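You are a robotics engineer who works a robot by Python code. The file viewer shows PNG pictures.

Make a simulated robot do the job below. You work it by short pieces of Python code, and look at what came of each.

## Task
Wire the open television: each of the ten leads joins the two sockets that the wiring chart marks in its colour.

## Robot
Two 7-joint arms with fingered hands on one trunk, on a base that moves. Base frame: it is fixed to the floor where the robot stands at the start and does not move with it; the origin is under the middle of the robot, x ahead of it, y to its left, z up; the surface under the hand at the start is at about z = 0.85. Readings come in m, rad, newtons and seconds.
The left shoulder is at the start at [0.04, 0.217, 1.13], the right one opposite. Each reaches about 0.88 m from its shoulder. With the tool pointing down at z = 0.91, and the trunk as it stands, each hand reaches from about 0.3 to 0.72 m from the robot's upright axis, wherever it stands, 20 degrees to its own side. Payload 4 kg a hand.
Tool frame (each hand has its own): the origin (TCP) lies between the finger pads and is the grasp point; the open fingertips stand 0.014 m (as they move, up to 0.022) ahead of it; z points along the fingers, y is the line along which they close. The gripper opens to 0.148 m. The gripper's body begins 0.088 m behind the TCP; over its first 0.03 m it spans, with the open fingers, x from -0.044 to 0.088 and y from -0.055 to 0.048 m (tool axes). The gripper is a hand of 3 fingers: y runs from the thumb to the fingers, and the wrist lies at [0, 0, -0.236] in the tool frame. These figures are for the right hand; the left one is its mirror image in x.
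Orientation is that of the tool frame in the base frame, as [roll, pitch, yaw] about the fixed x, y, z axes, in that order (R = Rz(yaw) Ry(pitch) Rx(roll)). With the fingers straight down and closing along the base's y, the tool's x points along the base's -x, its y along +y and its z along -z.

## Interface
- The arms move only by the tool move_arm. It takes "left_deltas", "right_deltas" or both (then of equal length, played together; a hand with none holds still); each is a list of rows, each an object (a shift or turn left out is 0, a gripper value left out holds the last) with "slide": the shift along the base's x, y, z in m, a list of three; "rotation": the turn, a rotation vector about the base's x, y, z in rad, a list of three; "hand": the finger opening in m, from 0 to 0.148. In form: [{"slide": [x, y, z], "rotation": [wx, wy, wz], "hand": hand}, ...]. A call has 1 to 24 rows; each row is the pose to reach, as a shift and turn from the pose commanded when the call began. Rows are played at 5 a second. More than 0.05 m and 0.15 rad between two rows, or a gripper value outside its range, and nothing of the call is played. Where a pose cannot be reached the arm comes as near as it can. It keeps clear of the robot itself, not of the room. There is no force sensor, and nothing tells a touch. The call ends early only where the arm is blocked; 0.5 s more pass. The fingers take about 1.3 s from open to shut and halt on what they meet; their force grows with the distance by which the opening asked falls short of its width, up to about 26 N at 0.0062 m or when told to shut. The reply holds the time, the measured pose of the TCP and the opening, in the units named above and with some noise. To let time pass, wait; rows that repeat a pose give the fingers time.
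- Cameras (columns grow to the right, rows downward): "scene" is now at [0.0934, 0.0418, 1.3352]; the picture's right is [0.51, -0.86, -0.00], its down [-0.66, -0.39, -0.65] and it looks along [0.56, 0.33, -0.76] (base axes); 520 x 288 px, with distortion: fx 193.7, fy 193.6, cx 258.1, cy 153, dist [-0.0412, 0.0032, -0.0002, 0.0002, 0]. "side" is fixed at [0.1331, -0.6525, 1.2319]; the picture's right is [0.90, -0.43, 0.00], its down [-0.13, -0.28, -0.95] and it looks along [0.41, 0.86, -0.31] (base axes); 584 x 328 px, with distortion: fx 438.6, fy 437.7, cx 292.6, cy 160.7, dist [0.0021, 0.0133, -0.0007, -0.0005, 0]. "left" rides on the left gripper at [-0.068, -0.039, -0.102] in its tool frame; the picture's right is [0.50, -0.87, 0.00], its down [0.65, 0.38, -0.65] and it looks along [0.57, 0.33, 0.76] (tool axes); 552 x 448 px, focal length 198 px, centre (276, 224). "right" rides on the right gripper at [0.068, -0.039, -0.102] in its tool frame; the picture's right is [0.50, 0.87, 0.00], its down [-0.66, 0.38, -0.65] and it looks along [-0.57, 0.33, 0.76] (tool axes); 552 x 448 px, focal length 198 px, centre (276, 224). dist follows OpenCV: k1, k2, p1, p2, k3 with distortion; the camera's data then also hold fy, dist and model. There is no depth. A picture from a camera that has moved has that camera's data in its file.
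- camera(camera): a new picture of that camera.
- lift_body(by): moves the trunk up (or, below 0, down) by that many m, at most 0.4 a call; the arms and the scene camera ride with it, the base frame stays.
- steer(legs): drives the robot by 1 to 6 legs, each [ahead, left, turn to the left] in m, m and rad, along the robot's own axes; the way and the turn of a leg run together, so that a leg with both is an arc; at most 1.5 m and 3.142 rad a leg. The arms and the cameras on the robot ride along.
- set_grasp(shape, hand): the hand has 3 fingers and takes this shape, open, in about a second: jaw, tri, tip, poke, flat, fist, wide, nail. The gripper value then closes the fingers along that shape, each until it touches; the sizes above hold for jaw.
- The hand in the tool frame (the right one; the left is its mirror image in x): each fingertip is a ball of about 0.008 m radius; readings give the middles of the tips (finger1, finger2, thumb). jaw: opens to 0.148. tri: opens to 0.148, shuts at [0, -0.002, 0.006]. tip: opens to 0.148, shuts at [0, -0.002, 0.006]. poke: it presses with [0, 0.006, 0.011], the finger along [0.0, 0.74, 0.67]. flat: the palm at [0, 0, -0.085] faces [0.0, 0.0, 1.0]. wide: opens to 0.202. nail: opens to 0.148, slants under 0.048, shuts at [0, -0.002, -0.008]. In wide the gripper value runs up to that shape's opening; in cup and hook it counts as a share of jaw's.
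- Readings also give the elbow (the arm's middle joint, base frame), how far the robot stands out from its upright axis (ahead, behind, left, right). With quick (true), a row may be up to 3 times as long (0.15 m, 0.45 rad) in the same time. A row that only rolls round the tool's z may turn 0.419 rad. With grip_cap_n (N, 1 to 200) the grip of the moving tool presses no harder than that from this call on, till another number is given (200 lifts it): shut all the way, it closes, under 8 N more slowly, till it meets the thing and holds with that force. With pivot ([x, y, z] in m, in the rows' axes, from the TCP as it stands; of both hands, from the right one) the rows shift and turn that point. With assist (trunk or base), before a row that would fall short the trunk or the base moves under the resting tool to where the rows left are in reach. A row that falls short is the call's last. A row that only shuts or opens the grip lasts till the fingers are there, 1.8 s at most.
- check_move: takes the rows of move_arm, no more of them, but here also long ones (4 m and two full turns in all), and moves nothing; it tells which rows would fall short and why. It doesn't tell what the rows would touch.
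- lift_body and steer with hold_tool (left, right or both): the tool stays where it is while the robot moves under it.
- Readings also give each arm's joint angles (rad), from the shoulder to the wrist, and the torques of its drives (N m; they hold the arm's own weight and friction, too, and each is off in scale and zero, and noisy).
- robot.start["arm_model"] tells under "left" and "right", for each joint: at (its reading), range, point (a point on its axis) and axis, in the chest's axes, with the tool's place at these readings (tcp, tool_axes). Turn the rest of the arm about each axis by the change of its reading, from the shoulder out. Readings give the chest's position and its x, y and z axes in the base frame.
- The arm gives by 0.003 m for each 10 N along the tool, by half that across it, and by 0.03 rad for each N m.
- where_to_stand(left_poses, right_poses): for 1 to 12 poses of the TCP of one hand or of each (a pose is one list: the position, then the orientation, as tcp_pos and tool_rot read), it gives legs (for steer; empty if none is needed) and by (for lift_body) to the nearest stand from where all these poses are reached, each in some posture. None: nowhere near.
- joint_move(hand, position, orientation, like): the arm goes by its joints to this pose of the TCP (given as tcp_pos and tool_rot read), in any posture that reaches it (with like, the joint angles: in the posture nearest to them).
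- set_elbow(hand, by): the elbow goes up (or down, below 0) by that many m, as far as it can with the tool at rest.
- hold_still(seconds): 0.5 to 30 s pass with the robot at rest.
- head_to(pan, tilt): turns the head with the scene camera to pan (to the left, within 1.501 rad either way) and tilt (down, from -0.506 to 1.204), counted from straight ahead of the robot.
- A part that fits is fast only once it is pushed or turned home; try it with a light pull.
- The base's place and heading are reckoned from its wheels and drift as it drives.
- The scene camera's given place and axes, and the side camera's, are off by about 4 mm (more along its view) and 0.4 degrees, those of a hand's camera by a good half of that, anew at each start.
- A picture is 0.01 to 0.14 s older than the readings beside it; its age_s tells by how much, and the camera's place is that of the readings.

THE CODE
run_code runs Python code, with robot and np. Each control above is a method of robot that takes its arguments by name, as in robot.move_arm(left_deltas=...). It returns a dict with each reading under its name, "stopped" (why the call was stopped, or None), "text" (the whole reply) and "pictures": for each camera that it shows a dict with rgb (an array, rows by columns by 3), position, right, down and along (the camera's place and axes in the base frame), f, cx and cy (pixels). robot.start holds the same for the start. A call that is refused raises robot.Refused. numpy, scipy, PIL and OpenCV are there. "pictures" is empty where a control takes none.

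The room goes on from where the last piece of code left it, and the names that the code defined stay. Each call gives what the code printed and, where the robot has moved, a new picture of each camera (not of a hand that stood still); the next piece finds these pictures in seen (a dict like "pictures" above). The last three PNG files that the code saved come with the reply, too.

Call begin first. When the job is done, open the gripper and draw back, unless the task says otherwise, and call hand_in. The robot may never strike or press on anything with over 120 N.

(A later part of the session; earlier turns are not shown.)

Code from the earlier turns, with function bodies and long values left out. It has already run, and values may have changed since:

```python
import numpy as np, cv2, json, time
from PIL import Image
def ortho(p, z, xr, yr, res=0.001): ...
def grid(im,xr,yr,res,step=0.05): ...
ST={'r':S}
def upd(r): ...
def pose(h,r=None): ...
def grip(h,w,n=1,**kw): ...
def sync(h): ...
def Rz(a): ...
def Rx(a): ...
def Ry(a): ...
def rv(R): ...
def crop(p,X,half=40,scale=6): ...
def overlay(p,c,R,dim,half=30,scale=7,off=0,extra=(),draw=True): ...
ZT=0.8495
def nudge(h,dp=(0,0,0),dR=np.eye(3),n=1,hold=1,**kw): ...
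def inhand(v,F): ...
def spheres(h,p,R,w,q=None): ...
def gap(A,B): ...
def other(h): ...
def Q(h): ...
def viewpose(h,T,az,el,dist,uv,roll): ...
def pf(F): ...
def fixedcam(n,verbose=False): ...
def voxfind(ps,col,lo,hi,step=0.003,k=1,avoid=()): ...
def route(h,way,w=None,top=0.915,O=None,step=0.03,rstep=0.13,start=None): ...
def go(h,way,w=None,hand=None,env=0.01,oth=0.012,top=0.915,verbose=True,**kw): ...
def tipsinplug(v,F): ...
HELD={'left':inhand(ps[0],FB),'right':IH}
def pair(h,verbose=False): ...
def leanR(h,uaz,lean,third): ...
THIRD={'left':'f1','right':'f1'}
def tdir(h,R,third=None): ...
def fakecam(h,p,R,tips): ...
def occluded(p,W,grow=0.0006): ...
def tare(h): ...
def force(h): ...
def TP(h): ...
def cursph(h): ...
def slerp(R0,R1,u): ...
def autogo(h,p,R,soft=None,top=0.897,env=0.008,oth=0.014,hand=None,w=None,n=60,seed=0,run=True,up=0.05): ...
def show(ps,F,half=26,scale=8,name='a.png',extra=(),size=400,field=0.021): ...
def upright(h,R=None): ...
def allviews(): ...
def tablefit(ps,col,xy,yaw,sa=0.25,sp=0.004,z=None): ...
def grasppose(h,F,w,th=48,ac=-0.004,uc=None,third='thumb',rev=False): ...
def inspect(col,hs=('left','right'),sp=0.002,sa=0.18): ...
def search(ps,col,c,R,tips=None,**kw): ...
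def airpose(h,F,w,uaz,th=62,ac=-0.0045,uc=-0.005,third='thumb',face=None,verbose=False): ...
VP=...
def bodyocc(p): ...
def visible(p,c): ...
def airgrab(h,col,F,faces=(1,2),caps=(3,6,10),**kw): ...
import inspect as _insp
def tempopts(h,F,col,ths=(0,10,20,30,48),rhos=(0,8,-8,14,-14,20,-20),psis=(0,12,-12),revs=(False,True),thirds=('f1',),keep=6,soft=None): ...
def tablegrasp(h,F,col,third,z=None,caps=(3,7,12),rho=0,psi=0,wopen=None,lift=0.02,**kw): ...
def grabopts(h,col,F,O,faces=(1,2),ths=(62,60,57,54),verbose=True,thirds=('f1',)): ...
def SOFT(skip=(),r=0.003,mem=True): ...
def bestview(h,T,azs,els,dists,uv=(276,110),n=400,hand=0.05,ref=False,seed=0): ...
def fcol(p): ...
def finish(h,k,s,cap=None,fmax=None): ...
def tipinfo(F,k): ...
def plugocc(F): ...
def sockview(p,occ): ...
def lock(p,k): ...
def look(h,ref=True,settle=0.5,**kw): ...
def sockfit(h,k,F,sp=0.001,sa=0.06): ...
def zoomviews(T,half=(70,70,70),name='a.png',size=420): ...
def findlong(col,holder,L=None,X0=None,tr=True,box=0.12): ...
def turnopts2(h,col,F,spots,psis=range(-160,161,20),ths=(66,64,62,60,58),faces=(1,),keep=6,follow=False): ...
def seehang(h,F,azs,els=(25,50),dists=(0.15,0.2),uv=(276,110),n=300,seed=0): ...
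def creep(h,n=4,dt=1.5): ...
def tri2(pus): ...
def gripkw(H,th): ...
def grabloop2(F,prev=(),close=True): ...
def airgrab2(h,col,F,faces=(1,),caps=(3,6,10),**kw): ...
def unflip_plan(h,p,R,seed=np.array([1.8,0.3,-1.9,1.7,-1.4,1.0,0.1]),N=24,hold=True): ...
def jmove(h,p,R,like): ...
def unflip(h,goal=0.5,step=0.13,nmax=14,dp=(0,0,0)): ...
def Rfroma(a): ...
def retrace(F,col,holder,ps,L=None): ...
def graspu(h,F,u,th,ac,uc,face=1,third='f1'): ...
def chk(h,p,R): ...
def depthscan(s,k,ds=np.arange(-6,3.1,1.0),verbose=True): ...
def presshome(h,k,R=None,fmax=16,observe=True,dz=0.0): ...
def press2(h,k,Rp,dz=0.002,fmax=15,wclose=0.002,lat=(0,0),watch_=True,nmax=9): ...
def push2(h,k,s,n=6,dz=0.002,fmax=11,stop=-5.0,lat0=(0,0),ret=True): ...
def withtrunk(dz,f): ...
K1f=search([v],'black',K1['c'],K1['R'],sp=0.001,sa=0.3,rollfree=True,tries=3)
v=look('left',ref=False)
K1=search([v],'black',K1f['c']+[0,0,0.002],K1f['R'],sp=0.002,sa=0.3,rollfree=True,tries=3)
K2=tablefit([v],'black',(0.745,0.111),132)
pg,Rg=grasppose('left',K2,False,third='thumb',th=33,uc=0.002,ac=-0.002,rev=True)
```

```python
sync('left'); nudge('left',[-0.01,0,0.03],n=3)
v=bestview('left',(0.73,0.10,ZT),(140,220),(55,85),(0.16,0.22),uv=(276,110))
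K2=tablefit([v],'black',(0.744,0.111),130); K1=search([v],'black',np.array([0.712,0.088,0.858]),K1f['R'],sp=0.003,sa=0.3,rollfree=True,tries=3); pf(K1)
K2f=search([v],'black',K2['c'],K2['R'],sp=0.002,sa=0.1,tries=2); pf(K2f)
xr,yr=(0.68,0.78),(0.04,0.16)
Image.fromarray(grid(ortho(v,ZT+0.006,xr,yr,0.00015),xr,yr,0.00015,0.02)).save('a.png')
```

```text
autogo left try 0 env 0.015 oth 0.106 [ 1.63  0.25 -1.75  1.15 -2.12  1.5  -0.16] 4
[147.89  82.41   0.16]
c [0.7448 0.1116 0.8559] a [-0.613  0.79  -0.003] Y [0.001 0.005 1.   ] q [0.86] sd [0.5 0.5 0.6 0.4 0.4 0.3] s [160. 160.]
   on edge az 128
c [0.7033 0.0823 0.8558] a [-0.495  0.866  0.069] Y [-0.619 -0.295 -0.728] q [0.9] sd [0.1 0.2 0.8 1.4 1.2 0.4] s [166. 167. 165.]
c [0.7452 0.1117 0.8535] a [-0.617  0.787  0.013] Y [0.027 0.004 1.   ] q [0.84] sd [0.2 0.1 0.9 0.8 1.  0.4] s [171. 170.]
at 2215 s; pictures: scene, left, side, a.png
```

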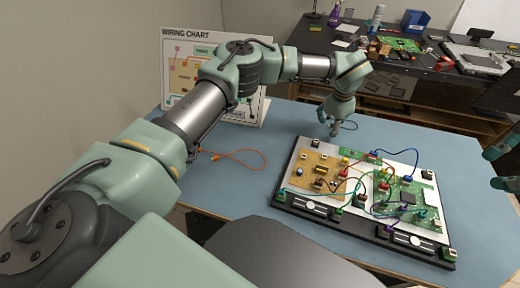

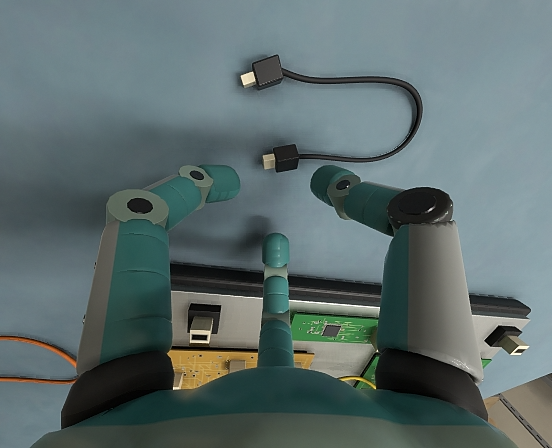

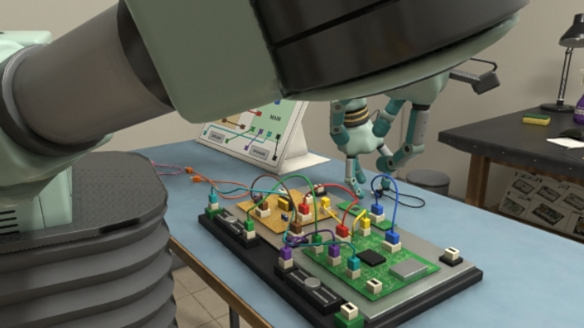

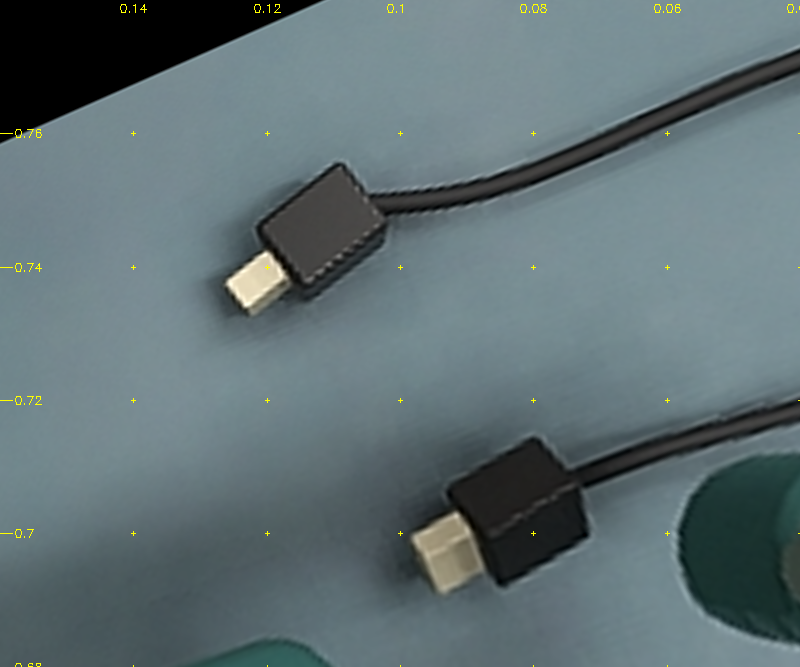

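```python
K2=tablegrasp('left',K2,'black','thumb',th=32,uc=0.003,ac=-0.002,rev=True,caps=(3,7,11),wopen=0.026); print(np.round(Q('left'),2))
```

```text
autogo left try 0 env 0.025 oth 0.131 [ 1.5   0.31 -1.46  0.73 -1.75  1.28 -0.92] 4
   refit [-1.2 -0.8  0.2] [0.81] [135]
  fine [[-1.3, -1.3, -6.7], [-1.7, 0.7, 0.6], [1.0, -0.4, 0.6]] [ 0.1 -0.1 -0.2]
   refit [ 0.8  0.1 -0.4] [0.66] [123]
   err [ 2.3 -0.4 -2.9] [ 0.1  0.1 -0. ]
   cap 3 w 0.0091 r [12.9 13.1  9.7] z [5.4 5.8 5.8]
   cap 7 w 0.0089 r [12.9 13.4  8.7] z [5.4 5.  5.7]
   cap 11 w 0.0101 r [13.  13.4  8.7] z [5.2 5.  5.3]
   lifted w 0.0101
[ 1.46  0.29 -1.46  0.71 -1.75  1.24 -0.93]
at 2229 s; pictures: scene, left, side, a.png
```

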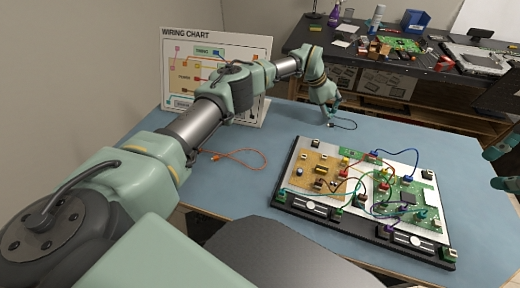

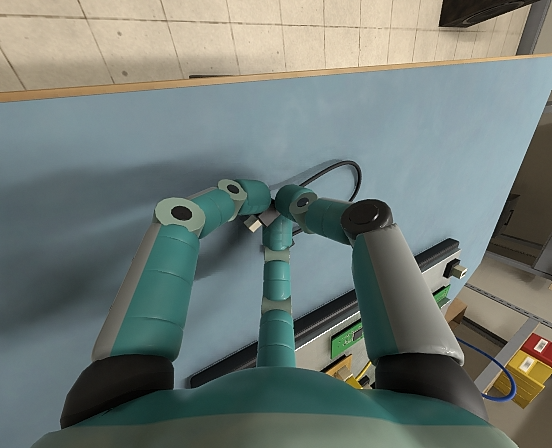

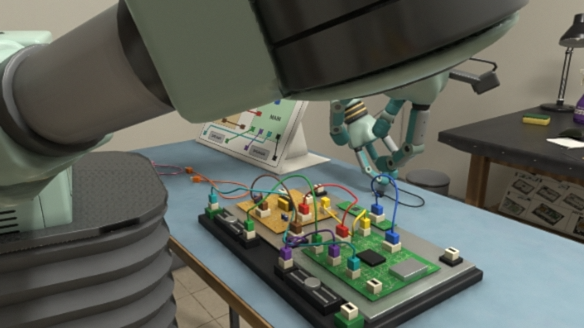

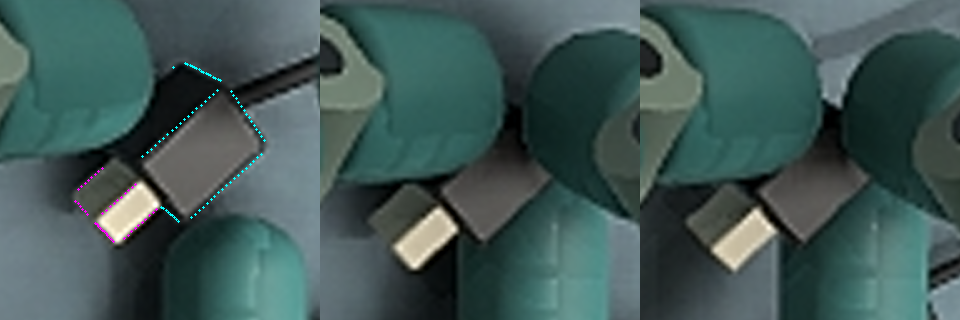

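```python
p,R=pose('left'); Rh=Rz(-38)@R
go('left',[(p+[-0.02,0,0.06],R),(np.array([0.68,0.12,1.04]),R),(np.array([0.64,0.14,1.13]),R),(np.array([0.55,0.19,1.18]),slerp(R,Rh,0.5)),(np.array([0.45,0.19,1.18]),Rh)],step=0.012,top=0.897)
print(ST['r']['left_width']); autogo('right',np.array([0.43,0.02,1.04]),VP['right'][1],soft=SOFT(),hand=0.05); upd(robot.hold_still(seconds=3))
_=zoomviews((0.45,0.16,1.03),(55,70,90))
```

```text
route left ok True env 0.031 oth 0.335 lim 0.86 [ 2.02  0.9  -1.42  1.65 -1.49  1.94 -1.26] 43
0.0091
autogo right try 0 env 0.086 oth 0.037 [ 2.03  0.48 -1.83  1.9  -1.29  1.08  0.36] 9
at 2246 s; pictures: scene, right, left, side, a.png
```

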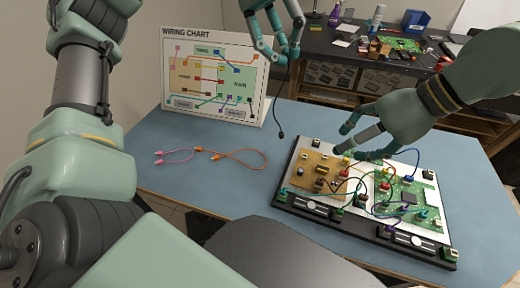

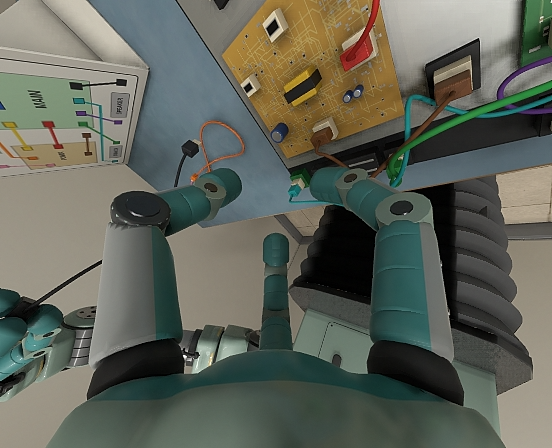

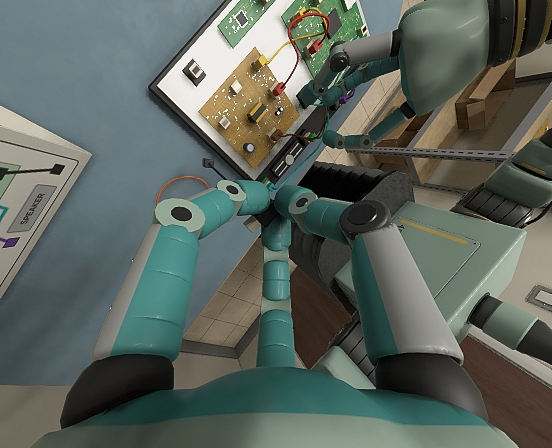

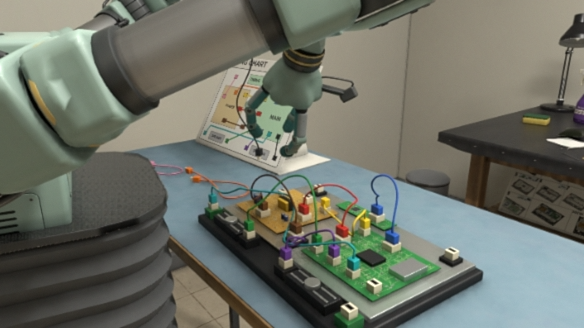

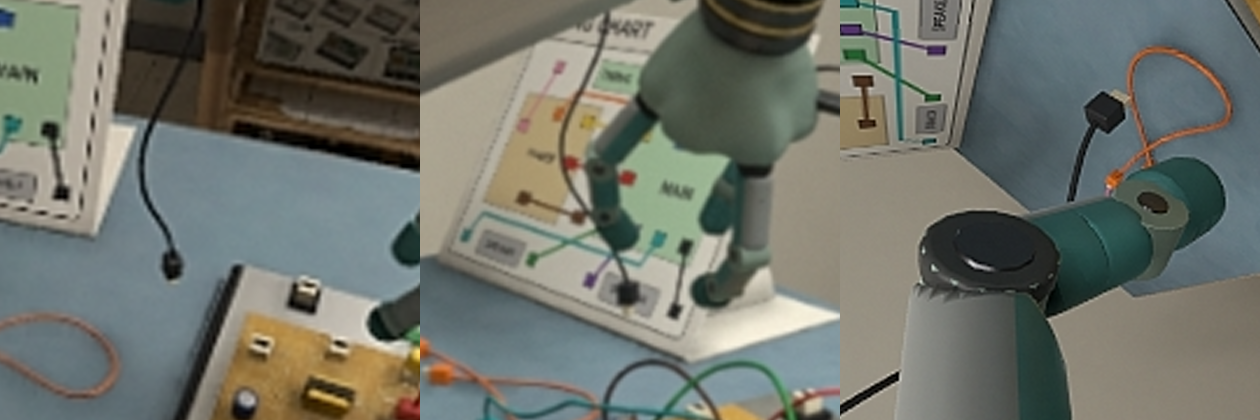

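```python
ps=allviews(); X=tri2([(ps[2],(281,135)),(ps[1],(191,148)),(ps[0],(208,163))]); print(X)
FB=search(ps[:2],'black',X,Ry(90),sp=0.002,sa=0.3,rollfree=True,tries=4,ef=dict(freecam=0.0005)); pf(FB); show(ps[:2],FB); retrace(FB,'black','left',ps); print(np.round(FB['R'],2))
op=grabopts('right','black',FB,cursph('left'),faces=(1,2),ths=(62,60,58,55))
```

```text
[0.4585 0.1855 0.9591]
c [0.4589 0.1859 0.9602] a [ 0.004  0.065 -0.998] Y [0.782 0.622 0.044] q [0.81 0.7 ] sd [0.4 0.5 0.6 1.5 1.  1.8] s [97. 97. 97. 97.]
cord cost 0.52 [[-0.0, -1.0, 8.0], [-1.0, -1.0, 15.0], [-5.0, -1.0, 23.0], [-10.0, -0.0, 31.0], [-14.0, 1.0, 40.0], [-18.0, 2.0, 49.0], [-20.0, 5.0, 58.0], [-19.0, 8.0, 66.0]]
[[ 0.    0.78  0.62]
 [ 0.07  0.62 -0.78]
 [-1.    0.04 -0.05]]
  opt face 1 -141 f1 th 58 cord 0.006 oth 0.069 env 0.044 soft 0.067 lim 0.34
  opt face 2 -51 f1 th 62 cord 0.012 oth 0.056 env 0.043 soft 0.116 lim 0.34
at 2247 s; pictures: scene, side, a.png
```

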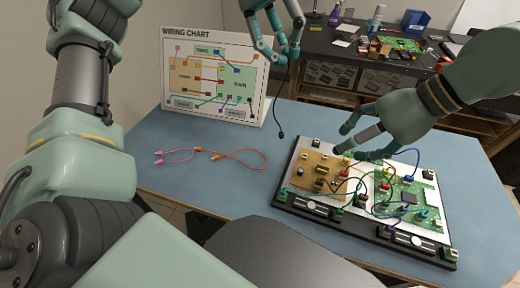

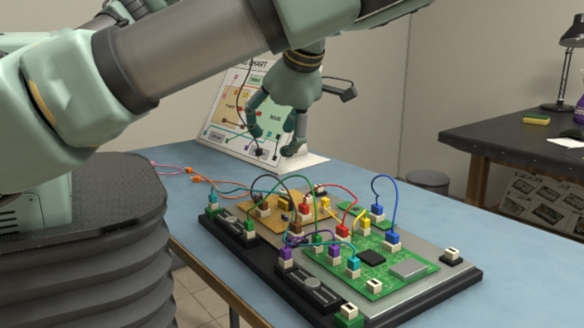

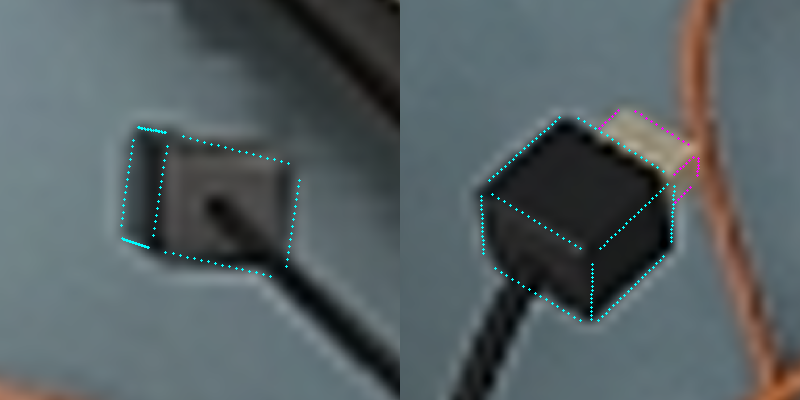

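```python
def gripkw(H,th):
    return dict(th=th,ac=-0.0048,uc=float(np.clip(-(np.tan(np.radians(th))*0.0102-H-0.0067),-(H-0.0032),0.0005)))
FG=airgrab('right','black',FB,faces=(2,),caps=(3,6,10),ths=(61,)); creep('right',2); print(np.round(Q('right'),2))
```

```text
opt face 2 -51 f1 th 61 cord 0.012 oth 0.061 env 0.042 soft 0.117 lim 0.35
chosen face 2 -51 f1 {'th': 61, 'ac': -0.0048, 'uc': -0.0028}
autogo right try 0 env 0.055 oth 0.051 [ 1.78  0.01 -1.8   1.08 -1.19  1.5  -0.72] 5
   pre 3 [0.75 0.81 0.47] [0.2 0.1 0.6]
   views 2 3 q [0.63 0.44 0.83 0.81 0.37] lat 0.5 rot 5 1view depth 5.1 moved [-0.5  0.1 -0.8] err [-7.6  7.3 -2.3] [ 0.5  1.6 -0.7]
   views 2 3 q [0.56 0.32 0.74 0.8  0.39] lat 0.3 rot 4 1view depth 5.2 moved [ 0.  -0.1  0.2] err [1.1 0.  0.9] [-0.6 -1.  -0.1]
   views 2 3 q [0.65 0.34 0.82 0.8  0.38] lat 0.1 rot 4 1view depth 4.3 moved [ 0.   0.1 -0.1] err [ 0.   0.2 -0.5] [ 0.3  0.3 -0. ]
   cap 3 w 0.0109 r [ 6.1 18.9 12.7] z [6.  5.9 6. ]
   cap 6 w 0.0097 r [ 6.4 17.9 12. ] z [5.3 5.7 6.8]
   cap 10 w 0.01 r [ 4.9 16.8 11. ] z [4.7 5.7 5.2]
c [0.4529 0.1843 0.9591] a [-0.231 -0.159 -0.96 ] Y [-0.573 -0.775  0.266] q [0.57 0.62] sd [0.7 0.9 0.6 3.1 2.6 3.6] s [13. 14.]
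   w 0.0096 tips [[-2.8, -3.6, -11.9], [-3.6, 10.8, 1.5], [-9.1, -12.6, -2.9]] r [ 4.9 16.8 11. ] theta 61
   w 0.0096 r [ 4.9 16.8 11. ]
   w 0.0096 r [ 4.9 16.8 11. ]
[ 1.77 -0.17 -1.82  0.96 -1.23  1.64 -0.84]
at 2264 s; pictures: scene, right, side, a.png
```

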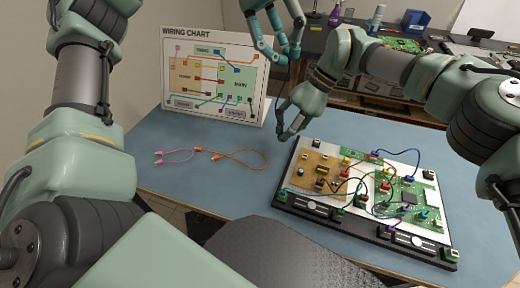

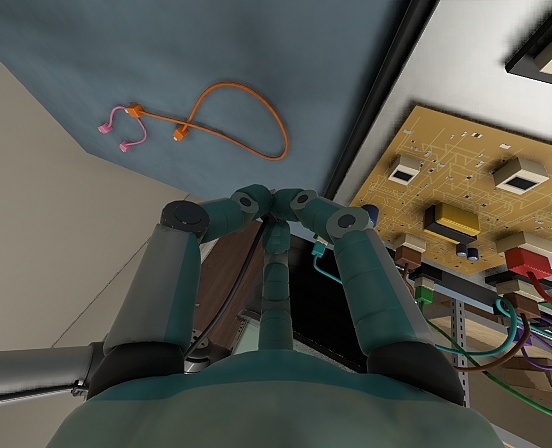

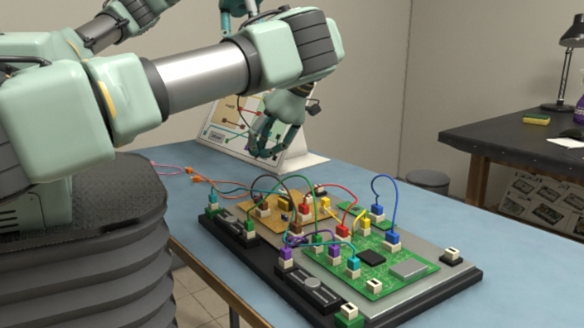

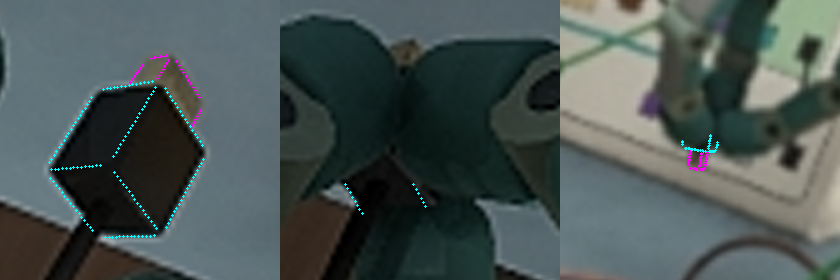

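```python
exec(_insp.getsource(grabloop2).replace("np.clip((dep-0.0025)*0.35,-0.001,0.001)","np.clip((dep-0.0025)*0.6,-0.0025,0.0025)").replace("def grabloop2","def grabloop3").replace("sp=0.0025 if i==0 else 0.0012,sa=0.1","sp=0.003 if i==0 else 0.0012,sa=0.2 if i==0 else 0.1"))
grip('right',0.044); HELD['right']=None; upd(robot.hold_still(seconds=3))
v=look('right'); F1=search([v],'black',FB['c'],FB['R'],sp=0.004,sa=0.3,tries=3); pf(F1); show([v],F1); print(np.round(F1['R'],2))
```

```text
c [0.453  0.1853 0.9584] a [ 0.165 -0.008 -0.986] Y [0.942 0.296 0.155] q [0.75] sd [0.6 0.1 0.4 0.6 1.1 0.8] s [135. 134. 134.]
[[ 0.16  0.94  0.29]
 [-0.01  0.3  -0.96]
 [-0.99  0.16  0.06]]
at 2270 s; pictures: scene, right, side, a.png
```

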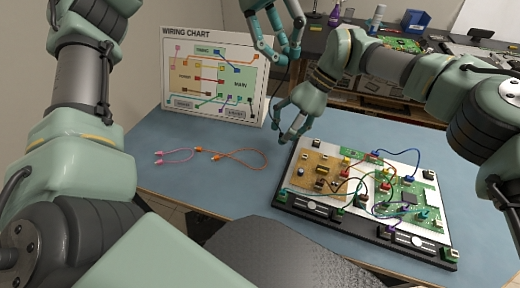

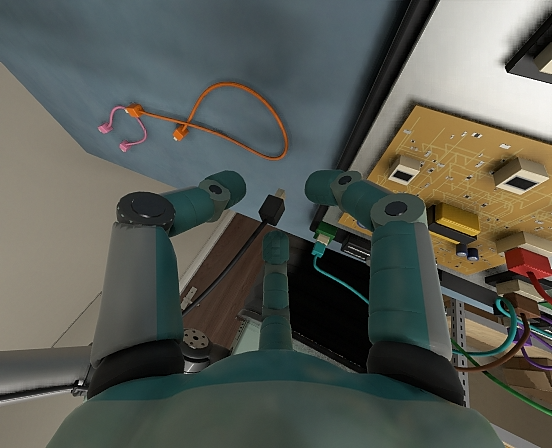

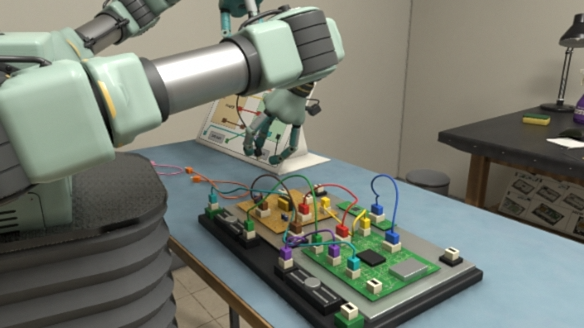

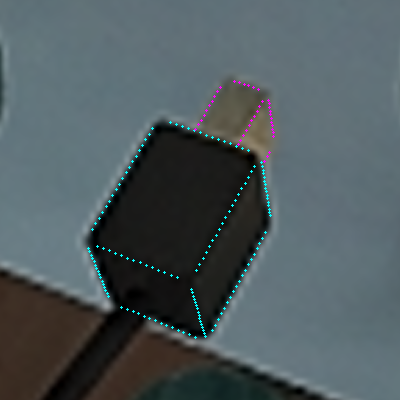

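```python
d=F1['c']-v['position']; d/=np.linalg.norm(d); F1['c']=F1['c']-d*0.0025
ST['grab']=('right','black',-73,'f1',2,dict(th=59,ac=-0.0045,uc=-0.0028),(3,6,10))
pg,Rg=airpose('right',F1,False,-73,third='f1',face=2,**ST['grab'][5]); print('gap to holder %.3f'%gap(spheres('right',pg,Rg,0.044),cursph('left')))
go('right',[(pg,Rg)],top=0.897,step=0.005,rstep=0.06); upd(robot.hold_still(seconds=1.5))
FG=grabloop3(F1); creep('right',2); print(np.round(Q('right'),2))
```

```text
gap to holder 0.055
route right ok True env 0.043 oth 0.038 lim 0.44 [ 1.87  0.04 -1.85  1.57 -1.42  0.95  0.28] 10
   ref 1 q [0.72] lat 0.6 rot 5 1view depth 2.9 moved [-0.2 -0.4 -0.5] err [-1.1  0.   0.6] [-1.5 -0.9 -4.7]
   ref 1 q [0.68] lat 0.2 rot 1 1view depth 2.4 moved [-0.   0.1  0.2] err [ 0.2 -0.5 -0.8] [-0.3 -0.4 -0.7]
   cap 3 w 0.0131 r [ 4.8 14.2 18.4] z [4.7 6.1 4.3]
   cap 6 w 0.0118 r [ 1.6 12.4 16.7] z [4.5 4.8 4.4]
   cap 10 w 0.0111 r [ 1.6 12.9 16. ] z [4.5 5.3 5. ]
   f2-thumb 24.7
   w 0.0115 r [ 1.6 12.9 16.3]
   w 0.0124 r [ 1.6 12.9 15.8]
[ 1.93  0.02 -1.89  1.61 -1.45  0.91  0.44]
at 2285 s; pictures: scene, right, side, a.png
```

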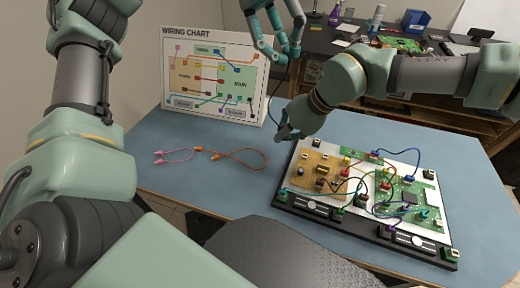

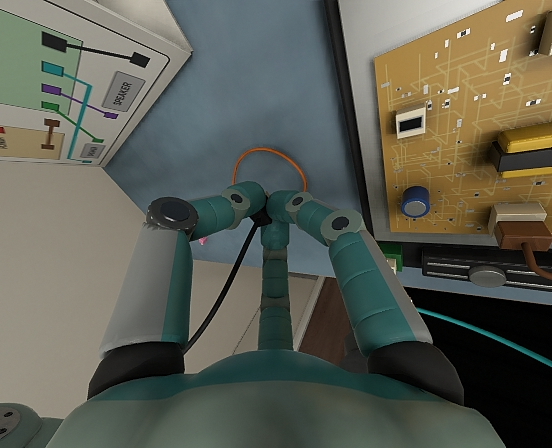

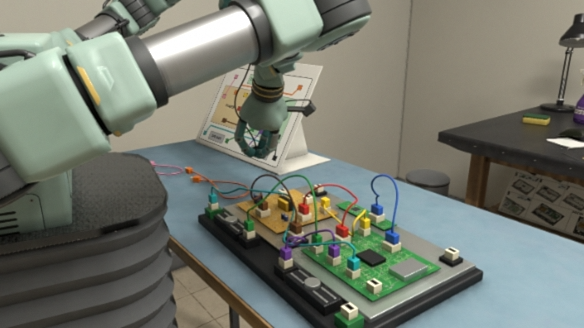

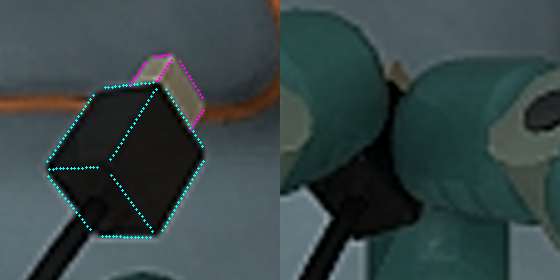

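```python
def regrab(h,col,F,face,kw,caps=(3,6,10)):
    grip(h,0.044); HELD[h]=None; upd(robot.hold_still(seconds=3))
    v=look(h); F1=search([v],col,F['c'],F['R'],sp=0.004,sa=0.25,tries=3); pf(F1)
    d=F1['c']-v['position']; d/=np.linalg.norm(d); F1['c']=F1['c']-d*0.0025
    t=tdir(h,pose(h)[1]); u=F1['R'][:,face]*np.sign(F1['R'][:,face]@t); az=np.degrees(np.arctan2(u[1],u[0])); ST['grab']=(h,col,az,'f1',face,kw,caps)
    pg,Rg=airpose(h,F1,False,az,third='f1',face=face,**kw); print('az %.0f turn %.0f gap to holder %.3f'%(az,np.degrees(np.linalg.norm(rv(Rg@pose(h)[1].T))),gap(spheres(h,pg,Rg,0.044),cursph(other(h)))),'tool z',np.round(Rg[:,2],2))
    go(h,[(pg,Rg)],top=0.897,step=0.005,rstep=0.06,verbose=False); upd(robot.hold_still(seconds=1.5))
    return grabloop3(F1)
FG=regrab('right','black',FG,2,dict(th=63,ac=-0.0038,uc=-0.0055)); creep('right',2); print(np.round(Q('right'),2))
```

```text
c [0.4547 0.1893 0.9572] a [ 0.178  0.037 -0.983] Y [0.722 0.674 0.156] q [0.94] sd [0.4 0.4 0.6 0.6 0.7 0.9] s [148. 147. 148.]
az -48 turn 29 gap to holder 0.030 tool z [-0.14  0.37 -0.92]
   ref 2 q [0.72] lat 2.0 rot 1 1view depth 3.5 moved [ 0.5 -1.3 -1.5] err [ 0.3 -2.  -1.1] [0.9 0.1 1. ]
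   ref 2 q [0.72] lat 0.2 rot 0 1view depth 3.4 moved [-0.3  0.3 -0.3] err [-0.6 -0.  -0.8] [-0.   0.1 -0.1]
   cap 3 w 0.0049 r [12.  13.3  6.1] z [5.5 6.3 4.7]
   cap 6 w 0.0041 r [11.7 12.7  4.8] z [6.1 5.2 3.9]
   cap 10 w 0.0041 r [11.  13.3  4.8] z [5.2 5.7 3.9]
   f2-thumb 15.9
   w 0.0035 r [11.1 13.3  4.9]
   w 0.0035 r [10.7 12.8  4.9]
[ 1.84 -0.05 -1.82  1.33 -1.3   1.24 -0.44]
at 2305 s; pictures: scene, right, side, a.png
```

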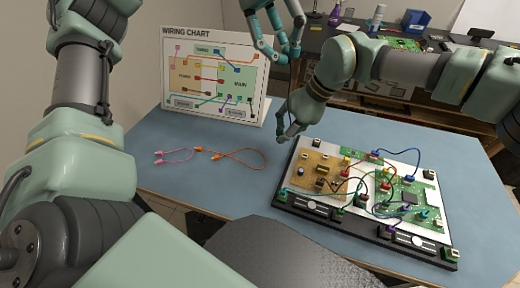

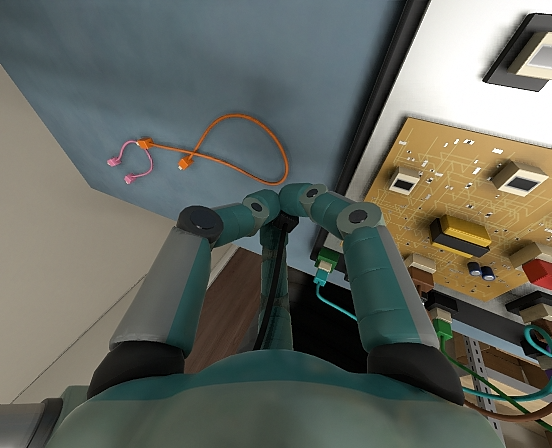

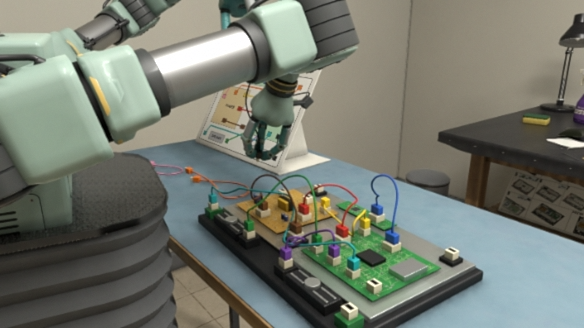

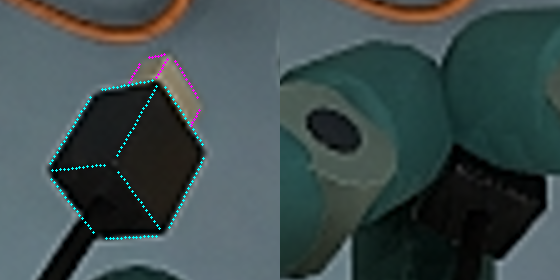

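```python
v,o,pt,Rt=pair('right'); sd=bodyocc(fixedcam('side'))
res=[]
for R0 in (FG['R'],Rt@Ry(-90)):
    F=search([v,sd],'black',FG['c']+Rt@np.array([0.002,0.005,0]),R0,tips=pt+v['tips']@Rt.T,sp=0.002,sa=0.2,rollfree=True,tries=3,ef=dict(freecam=0.0005,prior=(0.001,0.08))); pf(F); print(tipsinplug(v,F),np.round(inhand(v,F)[1],2)); res.append(F)
Image.fromarray(np.hstack([crop(v,pt,30,8)]+[overlay(v,F['c'],F['R'],F['dim'],30,8) for F in res])).save('a.png')
```

```text
c [0.4548 0.1776 0.958 ] a [-0.207  0.231 -0.951] Y [-0.361 -0.921 -0.145] q [0.67 0.72] sd [0.5 0.5 0.5 2.6 2.2 1.9] s [26. 26. 26.]
[[2.3, -4.7, -9.4], [2.3, -3.3, 11.6], [0.0, -13.5, 1.1]] [[-0.02 -0.12 -0.99]
 [ 0.16  0.98 -0.13]
 [ 0.99 -0.16  0.01]]
c [0.4552 0.1781 0.9581] a [-0.167  0.322 -0.932] Y [-0.371 -0.896 -0.243] q [0.63 0.7 ] sd [0.5 0.5 0.5 2.3 1.8 1.9] s [26. 27. 27.]
[[2.8, -3.7, -9.3], [2.6, -2.6, 11.7], [1.4, -12.8, 1.1]] [[ 0.   -0.12 -0.99]
 [ 0.06  0.99 -0.12]
 [ 1.   -0.06  0.01]]
at 2305 s; pictures: scene, side, a.png
```

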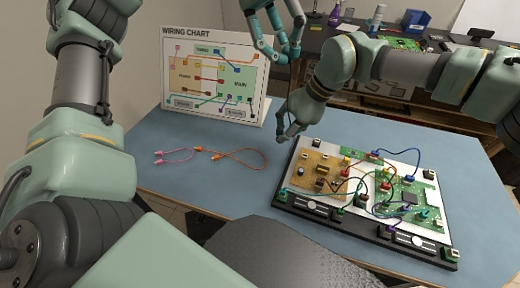

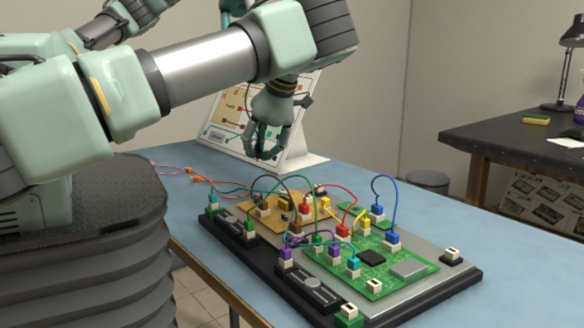

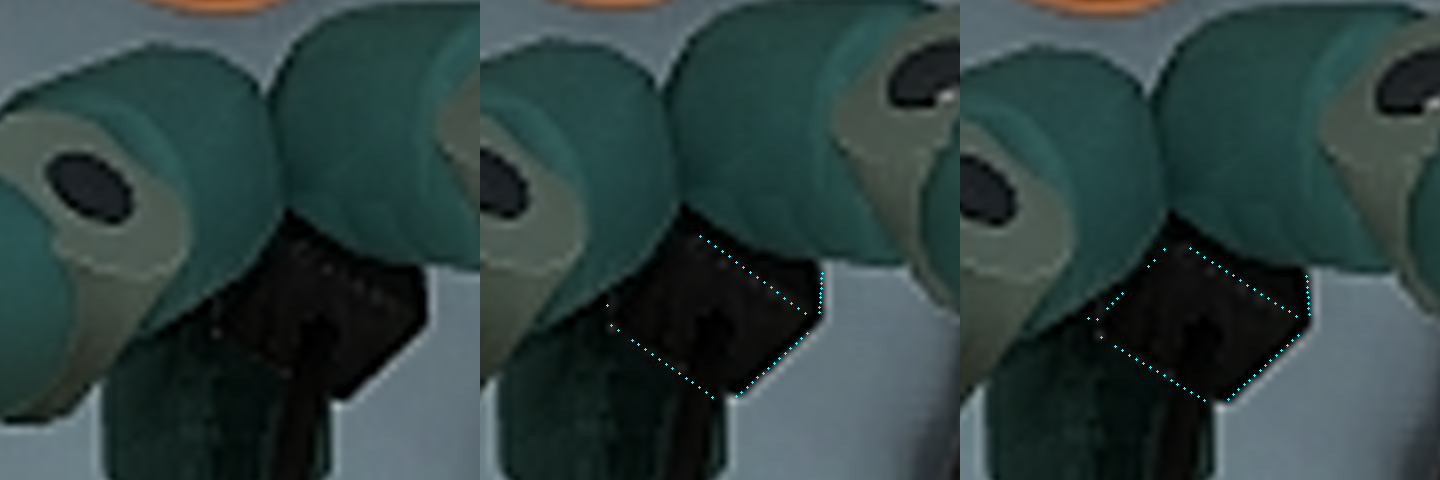

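```python
grip('right',0.05); HELD['right']=None; p,R=pose('right'); g=-tdir('right',R)*[1,1,0]; g/=np.linalg.norm(g)
go('right',[(p-g*0.05+[0,0,0.0],R)],top=0.897,step=0.008,verbose=False); autogo('right',np.array([0.43,0.03,1.04]),VP['right'][1],soft=SOFT(),hand=0.05); upd(robot.hold_still(seconds=3))
def findshort(col,holder,X=None,R0=None,sa=0.3):
    ps=allviews(); pa=pose(holder)[0]
    if X is None: X=voxfind(ps[:3],col,np.maximum(pa+[-0.09,-0.09,-0.26],[0,-1,0.92]),pa+[0.09,0.09,-0.15])[0][0]
    use=[p for p in ps[:2] if visible(p,X)]
    if len(use)<2: use+=[p for p in ps[2:] if visible(p,X)]
    F=search(use,col,X,Ry(90) if R0 is None else R0,sp=0.003,sa=sa,rollfree=True,tries=4,ef=dict(freecam=0.0005)); pf(F); show(use,F,size=300); retrace(F,col,holder,ps); print('Y az %.0f'%np.degrees(np.arctan2(F['R'][1,1],F['R'][0,1]))); return F,ps
FB,ps=findshort('black','left')
op=grabopts('right','black',FB,cursph('left'),faces=(1,),ths=(62,60,58,55))
```

```text
autogo right try 0 env 0.054 oth 0.055 [ 2.04  0.46 -1.83  1.89 -1.28  1.07  0.37] 6
c [0.4529 0.1799 0.959 ] a [ 0.089 -0.096 -0.991] Y [ 0.902 -0.415  0.121] q [0.79 0.79] sd [0.4 0.5 0.7 1.5 1.  2.1] s [101. 101. 101. 101.]
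cord cost 0.44 [[-1.0, 1.0, 8.0], [-2.0, 3.0, 15.0], [-3.0, 7.0, 25.0], [-5.0, 12.0, 36.0], [-7.0, 18.0, 48.0], [-9.0, 25.0, 59.0], [-9.0, 31.0, 69.0], [-9.0, 36.0, 77.0]]
Y az -25
  opt face 1 -25 f1 th 55 cord 0.010 oth 0.040 env 0.044 soft 0.114 lim 0.06
  opt face 1 155 f1 no ik
at 2315 s; pictures: scene, right, side, a.png
```

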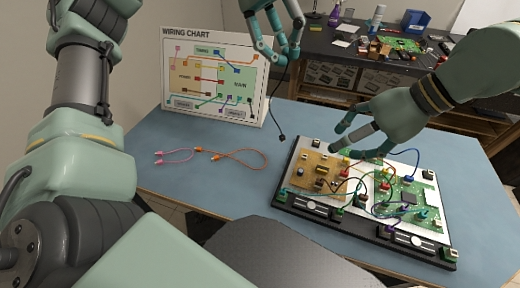

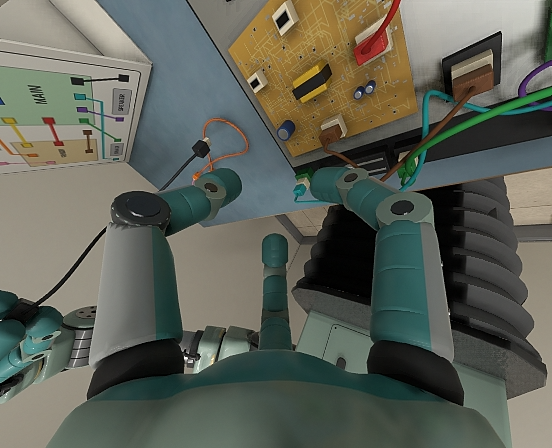

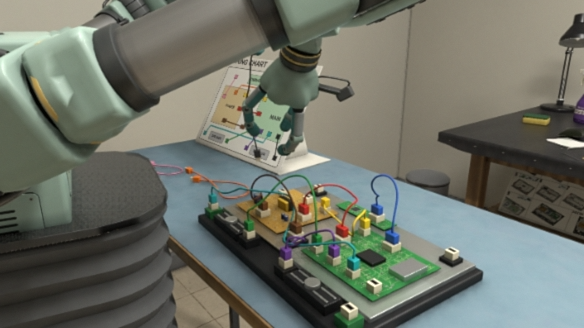

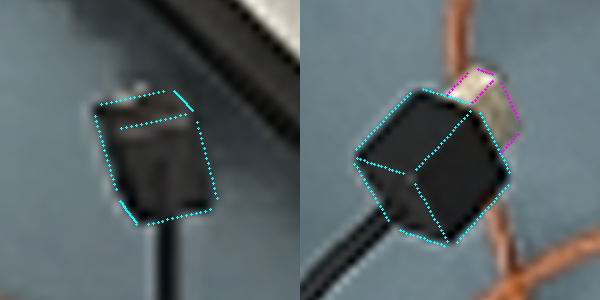

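```python
def gripkw(H,th):
    return dict(th=th,ac=-0.0048,uc=float(np.clip(-(np.tan(np.radians(th))*0.0102-H-0.0067),-0.0036,0.0005)))
TO=turnopts2('right','black',FB,[(0.44,0.16,0.96),(0.41,0.17,0.96)],psis=range(-90,-10,15),ths=(62,60,58,56),follow=True)
```

```text
4.93 psi -45 [0.416 0.179 1.181] spot [0.41 0.17 0.96] face 1 -70 th 56 cord 0.008 lim 0.50
4.92 psi -45 [0.446 0.169 1.181] spot [0.44 0.16 0.96] face 1 -70 th 56 cord 0.008 lim 0.46
4.92 psi -30 [0.414 0.18  1.181] spot [0.41 0.17 0.96] face 1 -55 th 56 cord 0.008 lim 0.68
4.91 psi -60 [0.418 0.177 1.181] spot [0.41 0.17 0.96] face 1 -85 th 56 cord 0.008 lim 0.30
4.91 psi -30 [0.444 0.17  1.181] spot [0.44 0.16 0.96] face 1 -55 th 56 cord 0.008 lim 0.65
4.83 psi -15 [0.411 0.181 1.181] spot [0.41 0.17 0.96] face 1 -40 th 56 cord 0.008 lim 0.83
at 2315 s; pictures: none, as the robot has not moved
```

```python
x=TO[1]; go('left',[(x[2],x[3])],step=0.008,rstep=0.06,verbose=False); upd(robot.hold_still(seconds=3))
FB,ps=findshort('black','left',X=x[6])
for th in (60,58,56): op=grabopts('right','black',FB,cursph('left'),faces=(1,),ths=(th,))
```

```text
c [0.4494 0.1705 0.9617] a [ 0.072  0.177 -0.982] Y [0.045 0.983 0.18 ] q [0.91 0.81] sd [0.4 0.6 0.7 1.2 0.9 1.2] s [89. 93. 96. 92.]
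cord cost 0.47 [[-1.0, -1.0, 8.0], [-2.0, -3.0, 15.0], [-6.0, -5.0, 24.0], [-11.0, -9.0, 35.0], [-17.0, -12.0, 46.0], [-22.0, -15.0, 56.0], [-27.0, -19.0, 66.0], [-31.0, -22.0, 74.0]]
Y az 87
  opt face 1 -93 f1 th 60 cord 0.003 oth 0.088 env 0.039 soft 0.067 lim 0.59
  opt face 1 -93 f1 th 58 cord 0.005 oth 0.094 env 0.038 soft 0.064 lim 0.61
  opt face 1 -93 f1 th 56 cord 0.008 oth 0.097 env 0.037 soft 0.060 lim 0.63
at 2323 s; pictures: scene, left, side, a.png
```

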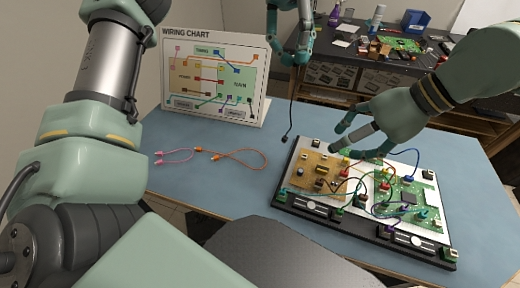

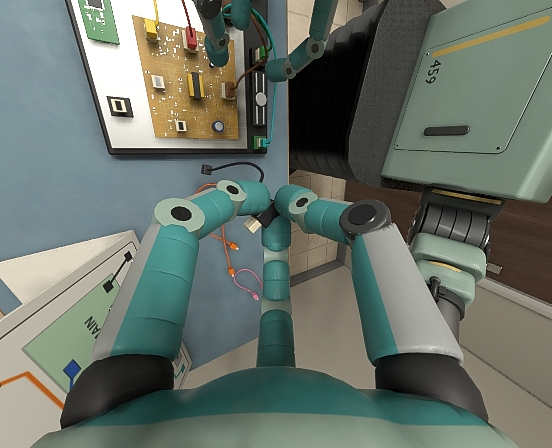

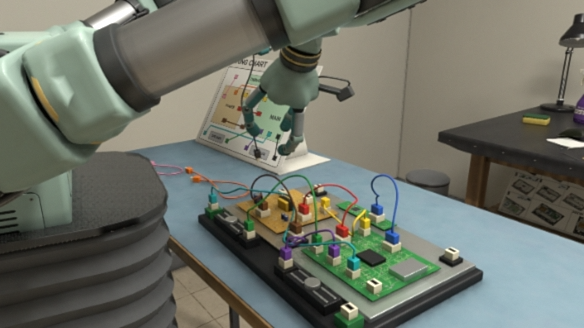

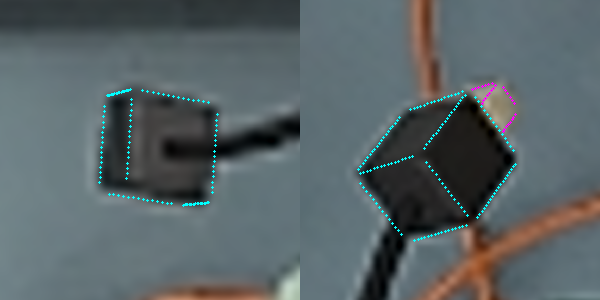

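```python
def airgrab3(h,col,F,faces=(1,),caps=(3,6,10),**kw):
    opts=grabopts(h,col,F,cursph(other(h)),faces,**kw); soft=SOFT(); cab=np.c_[F['cab'][:-6],np.full(42,0.002)]
    if not opts: raise RuntimeError('no grab option')
    _,az,third,pre,pg,Rg,kw,face,gc=max(opts,key=lambda o:o[0]); THIRD[h]=third; print('chosen face',face,round(az),third,kw)
    sf=np.vstack([cab+[0,0,0,0.004],[np.r_[F['c'],0.015]]]+([soft] if soft is not None else []))
    autogo(h,pre,Rg,soft=sf,hand=0.05); go(h,[(pg+(pre-pg)*0.6+[0,0,0.015],Rg),(pg+(pre-pg)*0.15,Rg)],top=0.897,oth=0.008,verbose=False,step=0.012)
    ST['grab']=(h,col,az,third,face,kw,caps); return grabloop3(F)
FG=airgrab3('right','black',FB,ths=(58,)); creep('right',2); print(np.round(Q('right'),2))
```

```text
opt face 1 -93 f1 th 58 cord 0.005 oth 0.094 env 0.038 soft 0.064 lim 0.61
chosen face 1 -93 f1 {'th': 58, 'ac': -0.0048, 'uc': -0.002623412196218718}
autogo right try 0 env 0.046 oth 0.043 [ 1.91  0.35 -1.93  1.96 -1.6   0.58  0.94] 4
   ref 1 q [0.76] lat 0.6 rot 11 1view depth 3.4 moved [-0.8  0.3 -0. ] err [-1.6  7.8 -2.5] [-2.7 -0.8 -7.7]
   ref 1 q [0.73] lat 0.1 rot 1 1view depth 2.6 moved [ 0.   0.1 -0. ] err [-0.5  0.5 -0.7] [-0.4  0.6 -1.2]
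   cap 3 w 0.0082 r [11.  15.6 10.3] z [5.1 6.7 5.9]
   cap 6 w 0.0082 r [11.  14.2 10.3] z [5.1 5.9 5.9]
   cap 10 w 0.0072 r [ 9.6 14.2 10.3] z [5.3 5.9 5.9]
   f2-thumb 21.7
   w 0.0073 r [ 9.6 14.9 10.3]
   w 0.0087 r [ 9.6 14.9 10.3]
[ 1.96  0.14 -1.98  1.91 -1.91  0.57  1.45]
at 2336 s; pictures: scene, right, side, a.png
```

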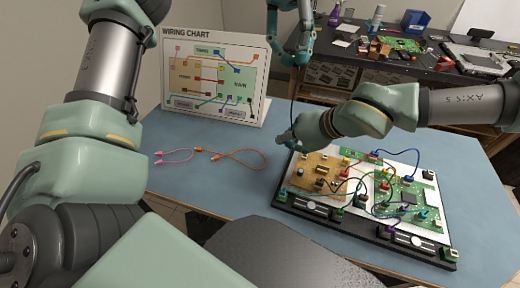

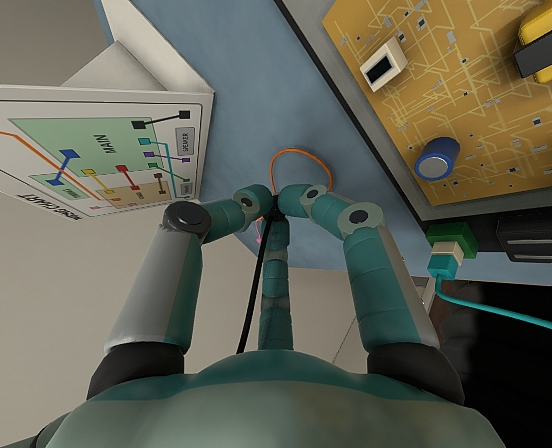

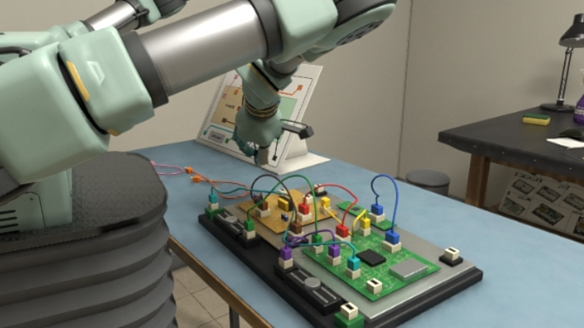

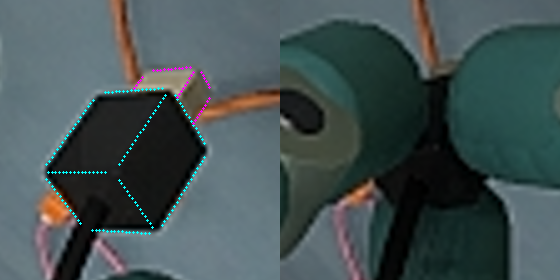

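```python
pg,Rg=pose('right'); p,R=pose('left'); Rl=Rx(-25)@upright('left')
go('left',[(pg+[0.0,0.06,0.16],slerp(R,Rl,0.6))],step=0.015,rstep=0.09,oth=0.008,verbose=False)
go('right',[(pg+[0,-0.03,0.05],leanR('right',-90,22,'f1'))],step=0.012,rstep=0.07,oth=0.008,verbose=False); print(np.round(Q('right'),2))
def peek(h,dmax=0.15,maxroll=70,n=3000,seed=0,els=(8,40),half=45,run=True):
    o=other(h); po,Ro=pose(o); T=po+Ro@HELD[o][0]; gz=np.degrees(np.arctan2(*(-tdir(o,Ro))[1::-1])); rng=np.random.default_rng(seed); p0,R0=pose(h); O=cursph(o); C=[]
    for i in range(n):
        a=(gz+rng.uniform(-half,half),rng.uniform(*els),rng.uniform(0.12,0.2)); uv=(rng.uniform(80,470),rng.uniform(50,150)); p,R=viewpose(h,T,*a,uv,rng.uniform(-180,180))
        ang=np.degrees(np.linalg.norm(rv(R@R0.T)))
        if np.linalg.norm(p-po)>dmax or ang>maxroll or R[2,2]>-0.45: continue
        if occluded(fakecam(h,p,R,TP(h)),T+np.array([[0,0,0.012],[0,0,-0.02],[0,0,0]]),0.004).any(): continue
        C.append((a[2]+0.0005*ang+0.0004*abs(a[1]-18)+0.0003*abs(abs(a[0]-gz)-20),p,R,a))
    for sc,p,R,a in sorted(C,key=lambda c:c[0])[:60]:
        r=route(h,[(p,R)],step=0.015,rstep=0.09)
        if r['ok'] and r['oth']>0.015 and r['env']>0.02 and r['q'][5]>0.55:
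            print('peek',np.round(a,2),np.round(p,3),np.round(r['q'],2))
            if run: go(h,[(p,R)],step=0.015,rstep=0.09,verbose=False)
            return p,R
    raise RuntimeError('no peek %d'%len(C))
peek('left',maxroll=90); inspect('black',hs=('right',),sp=0.002,sa=0.25); print(ST['r']['left_width'],ST['r']['right_width'])
```

```text
[ 2.06  0.08 -1.89  1.63 -1.3   1.08  0.55]
peek [52.39 26.79  0.12] [0.431 0.206 0.965] [ 1.49  1.04 -1.47  1.72 -1.31  1.64 -1.8 ]
right q [0.59 0.73] [95, 33] [105. 100.  99.] tips [[-1.4, 11.2, -2.3], [-4.4, -4.5, 11.7], [-4.3, -2.8, -11.5]] theta 75 moved [2.7 4.1 1.1] [-1.3  2.2 -1.7]
0.0096 0.0065
at 2344 s; pictures: scene, right, left, side, a.png
```

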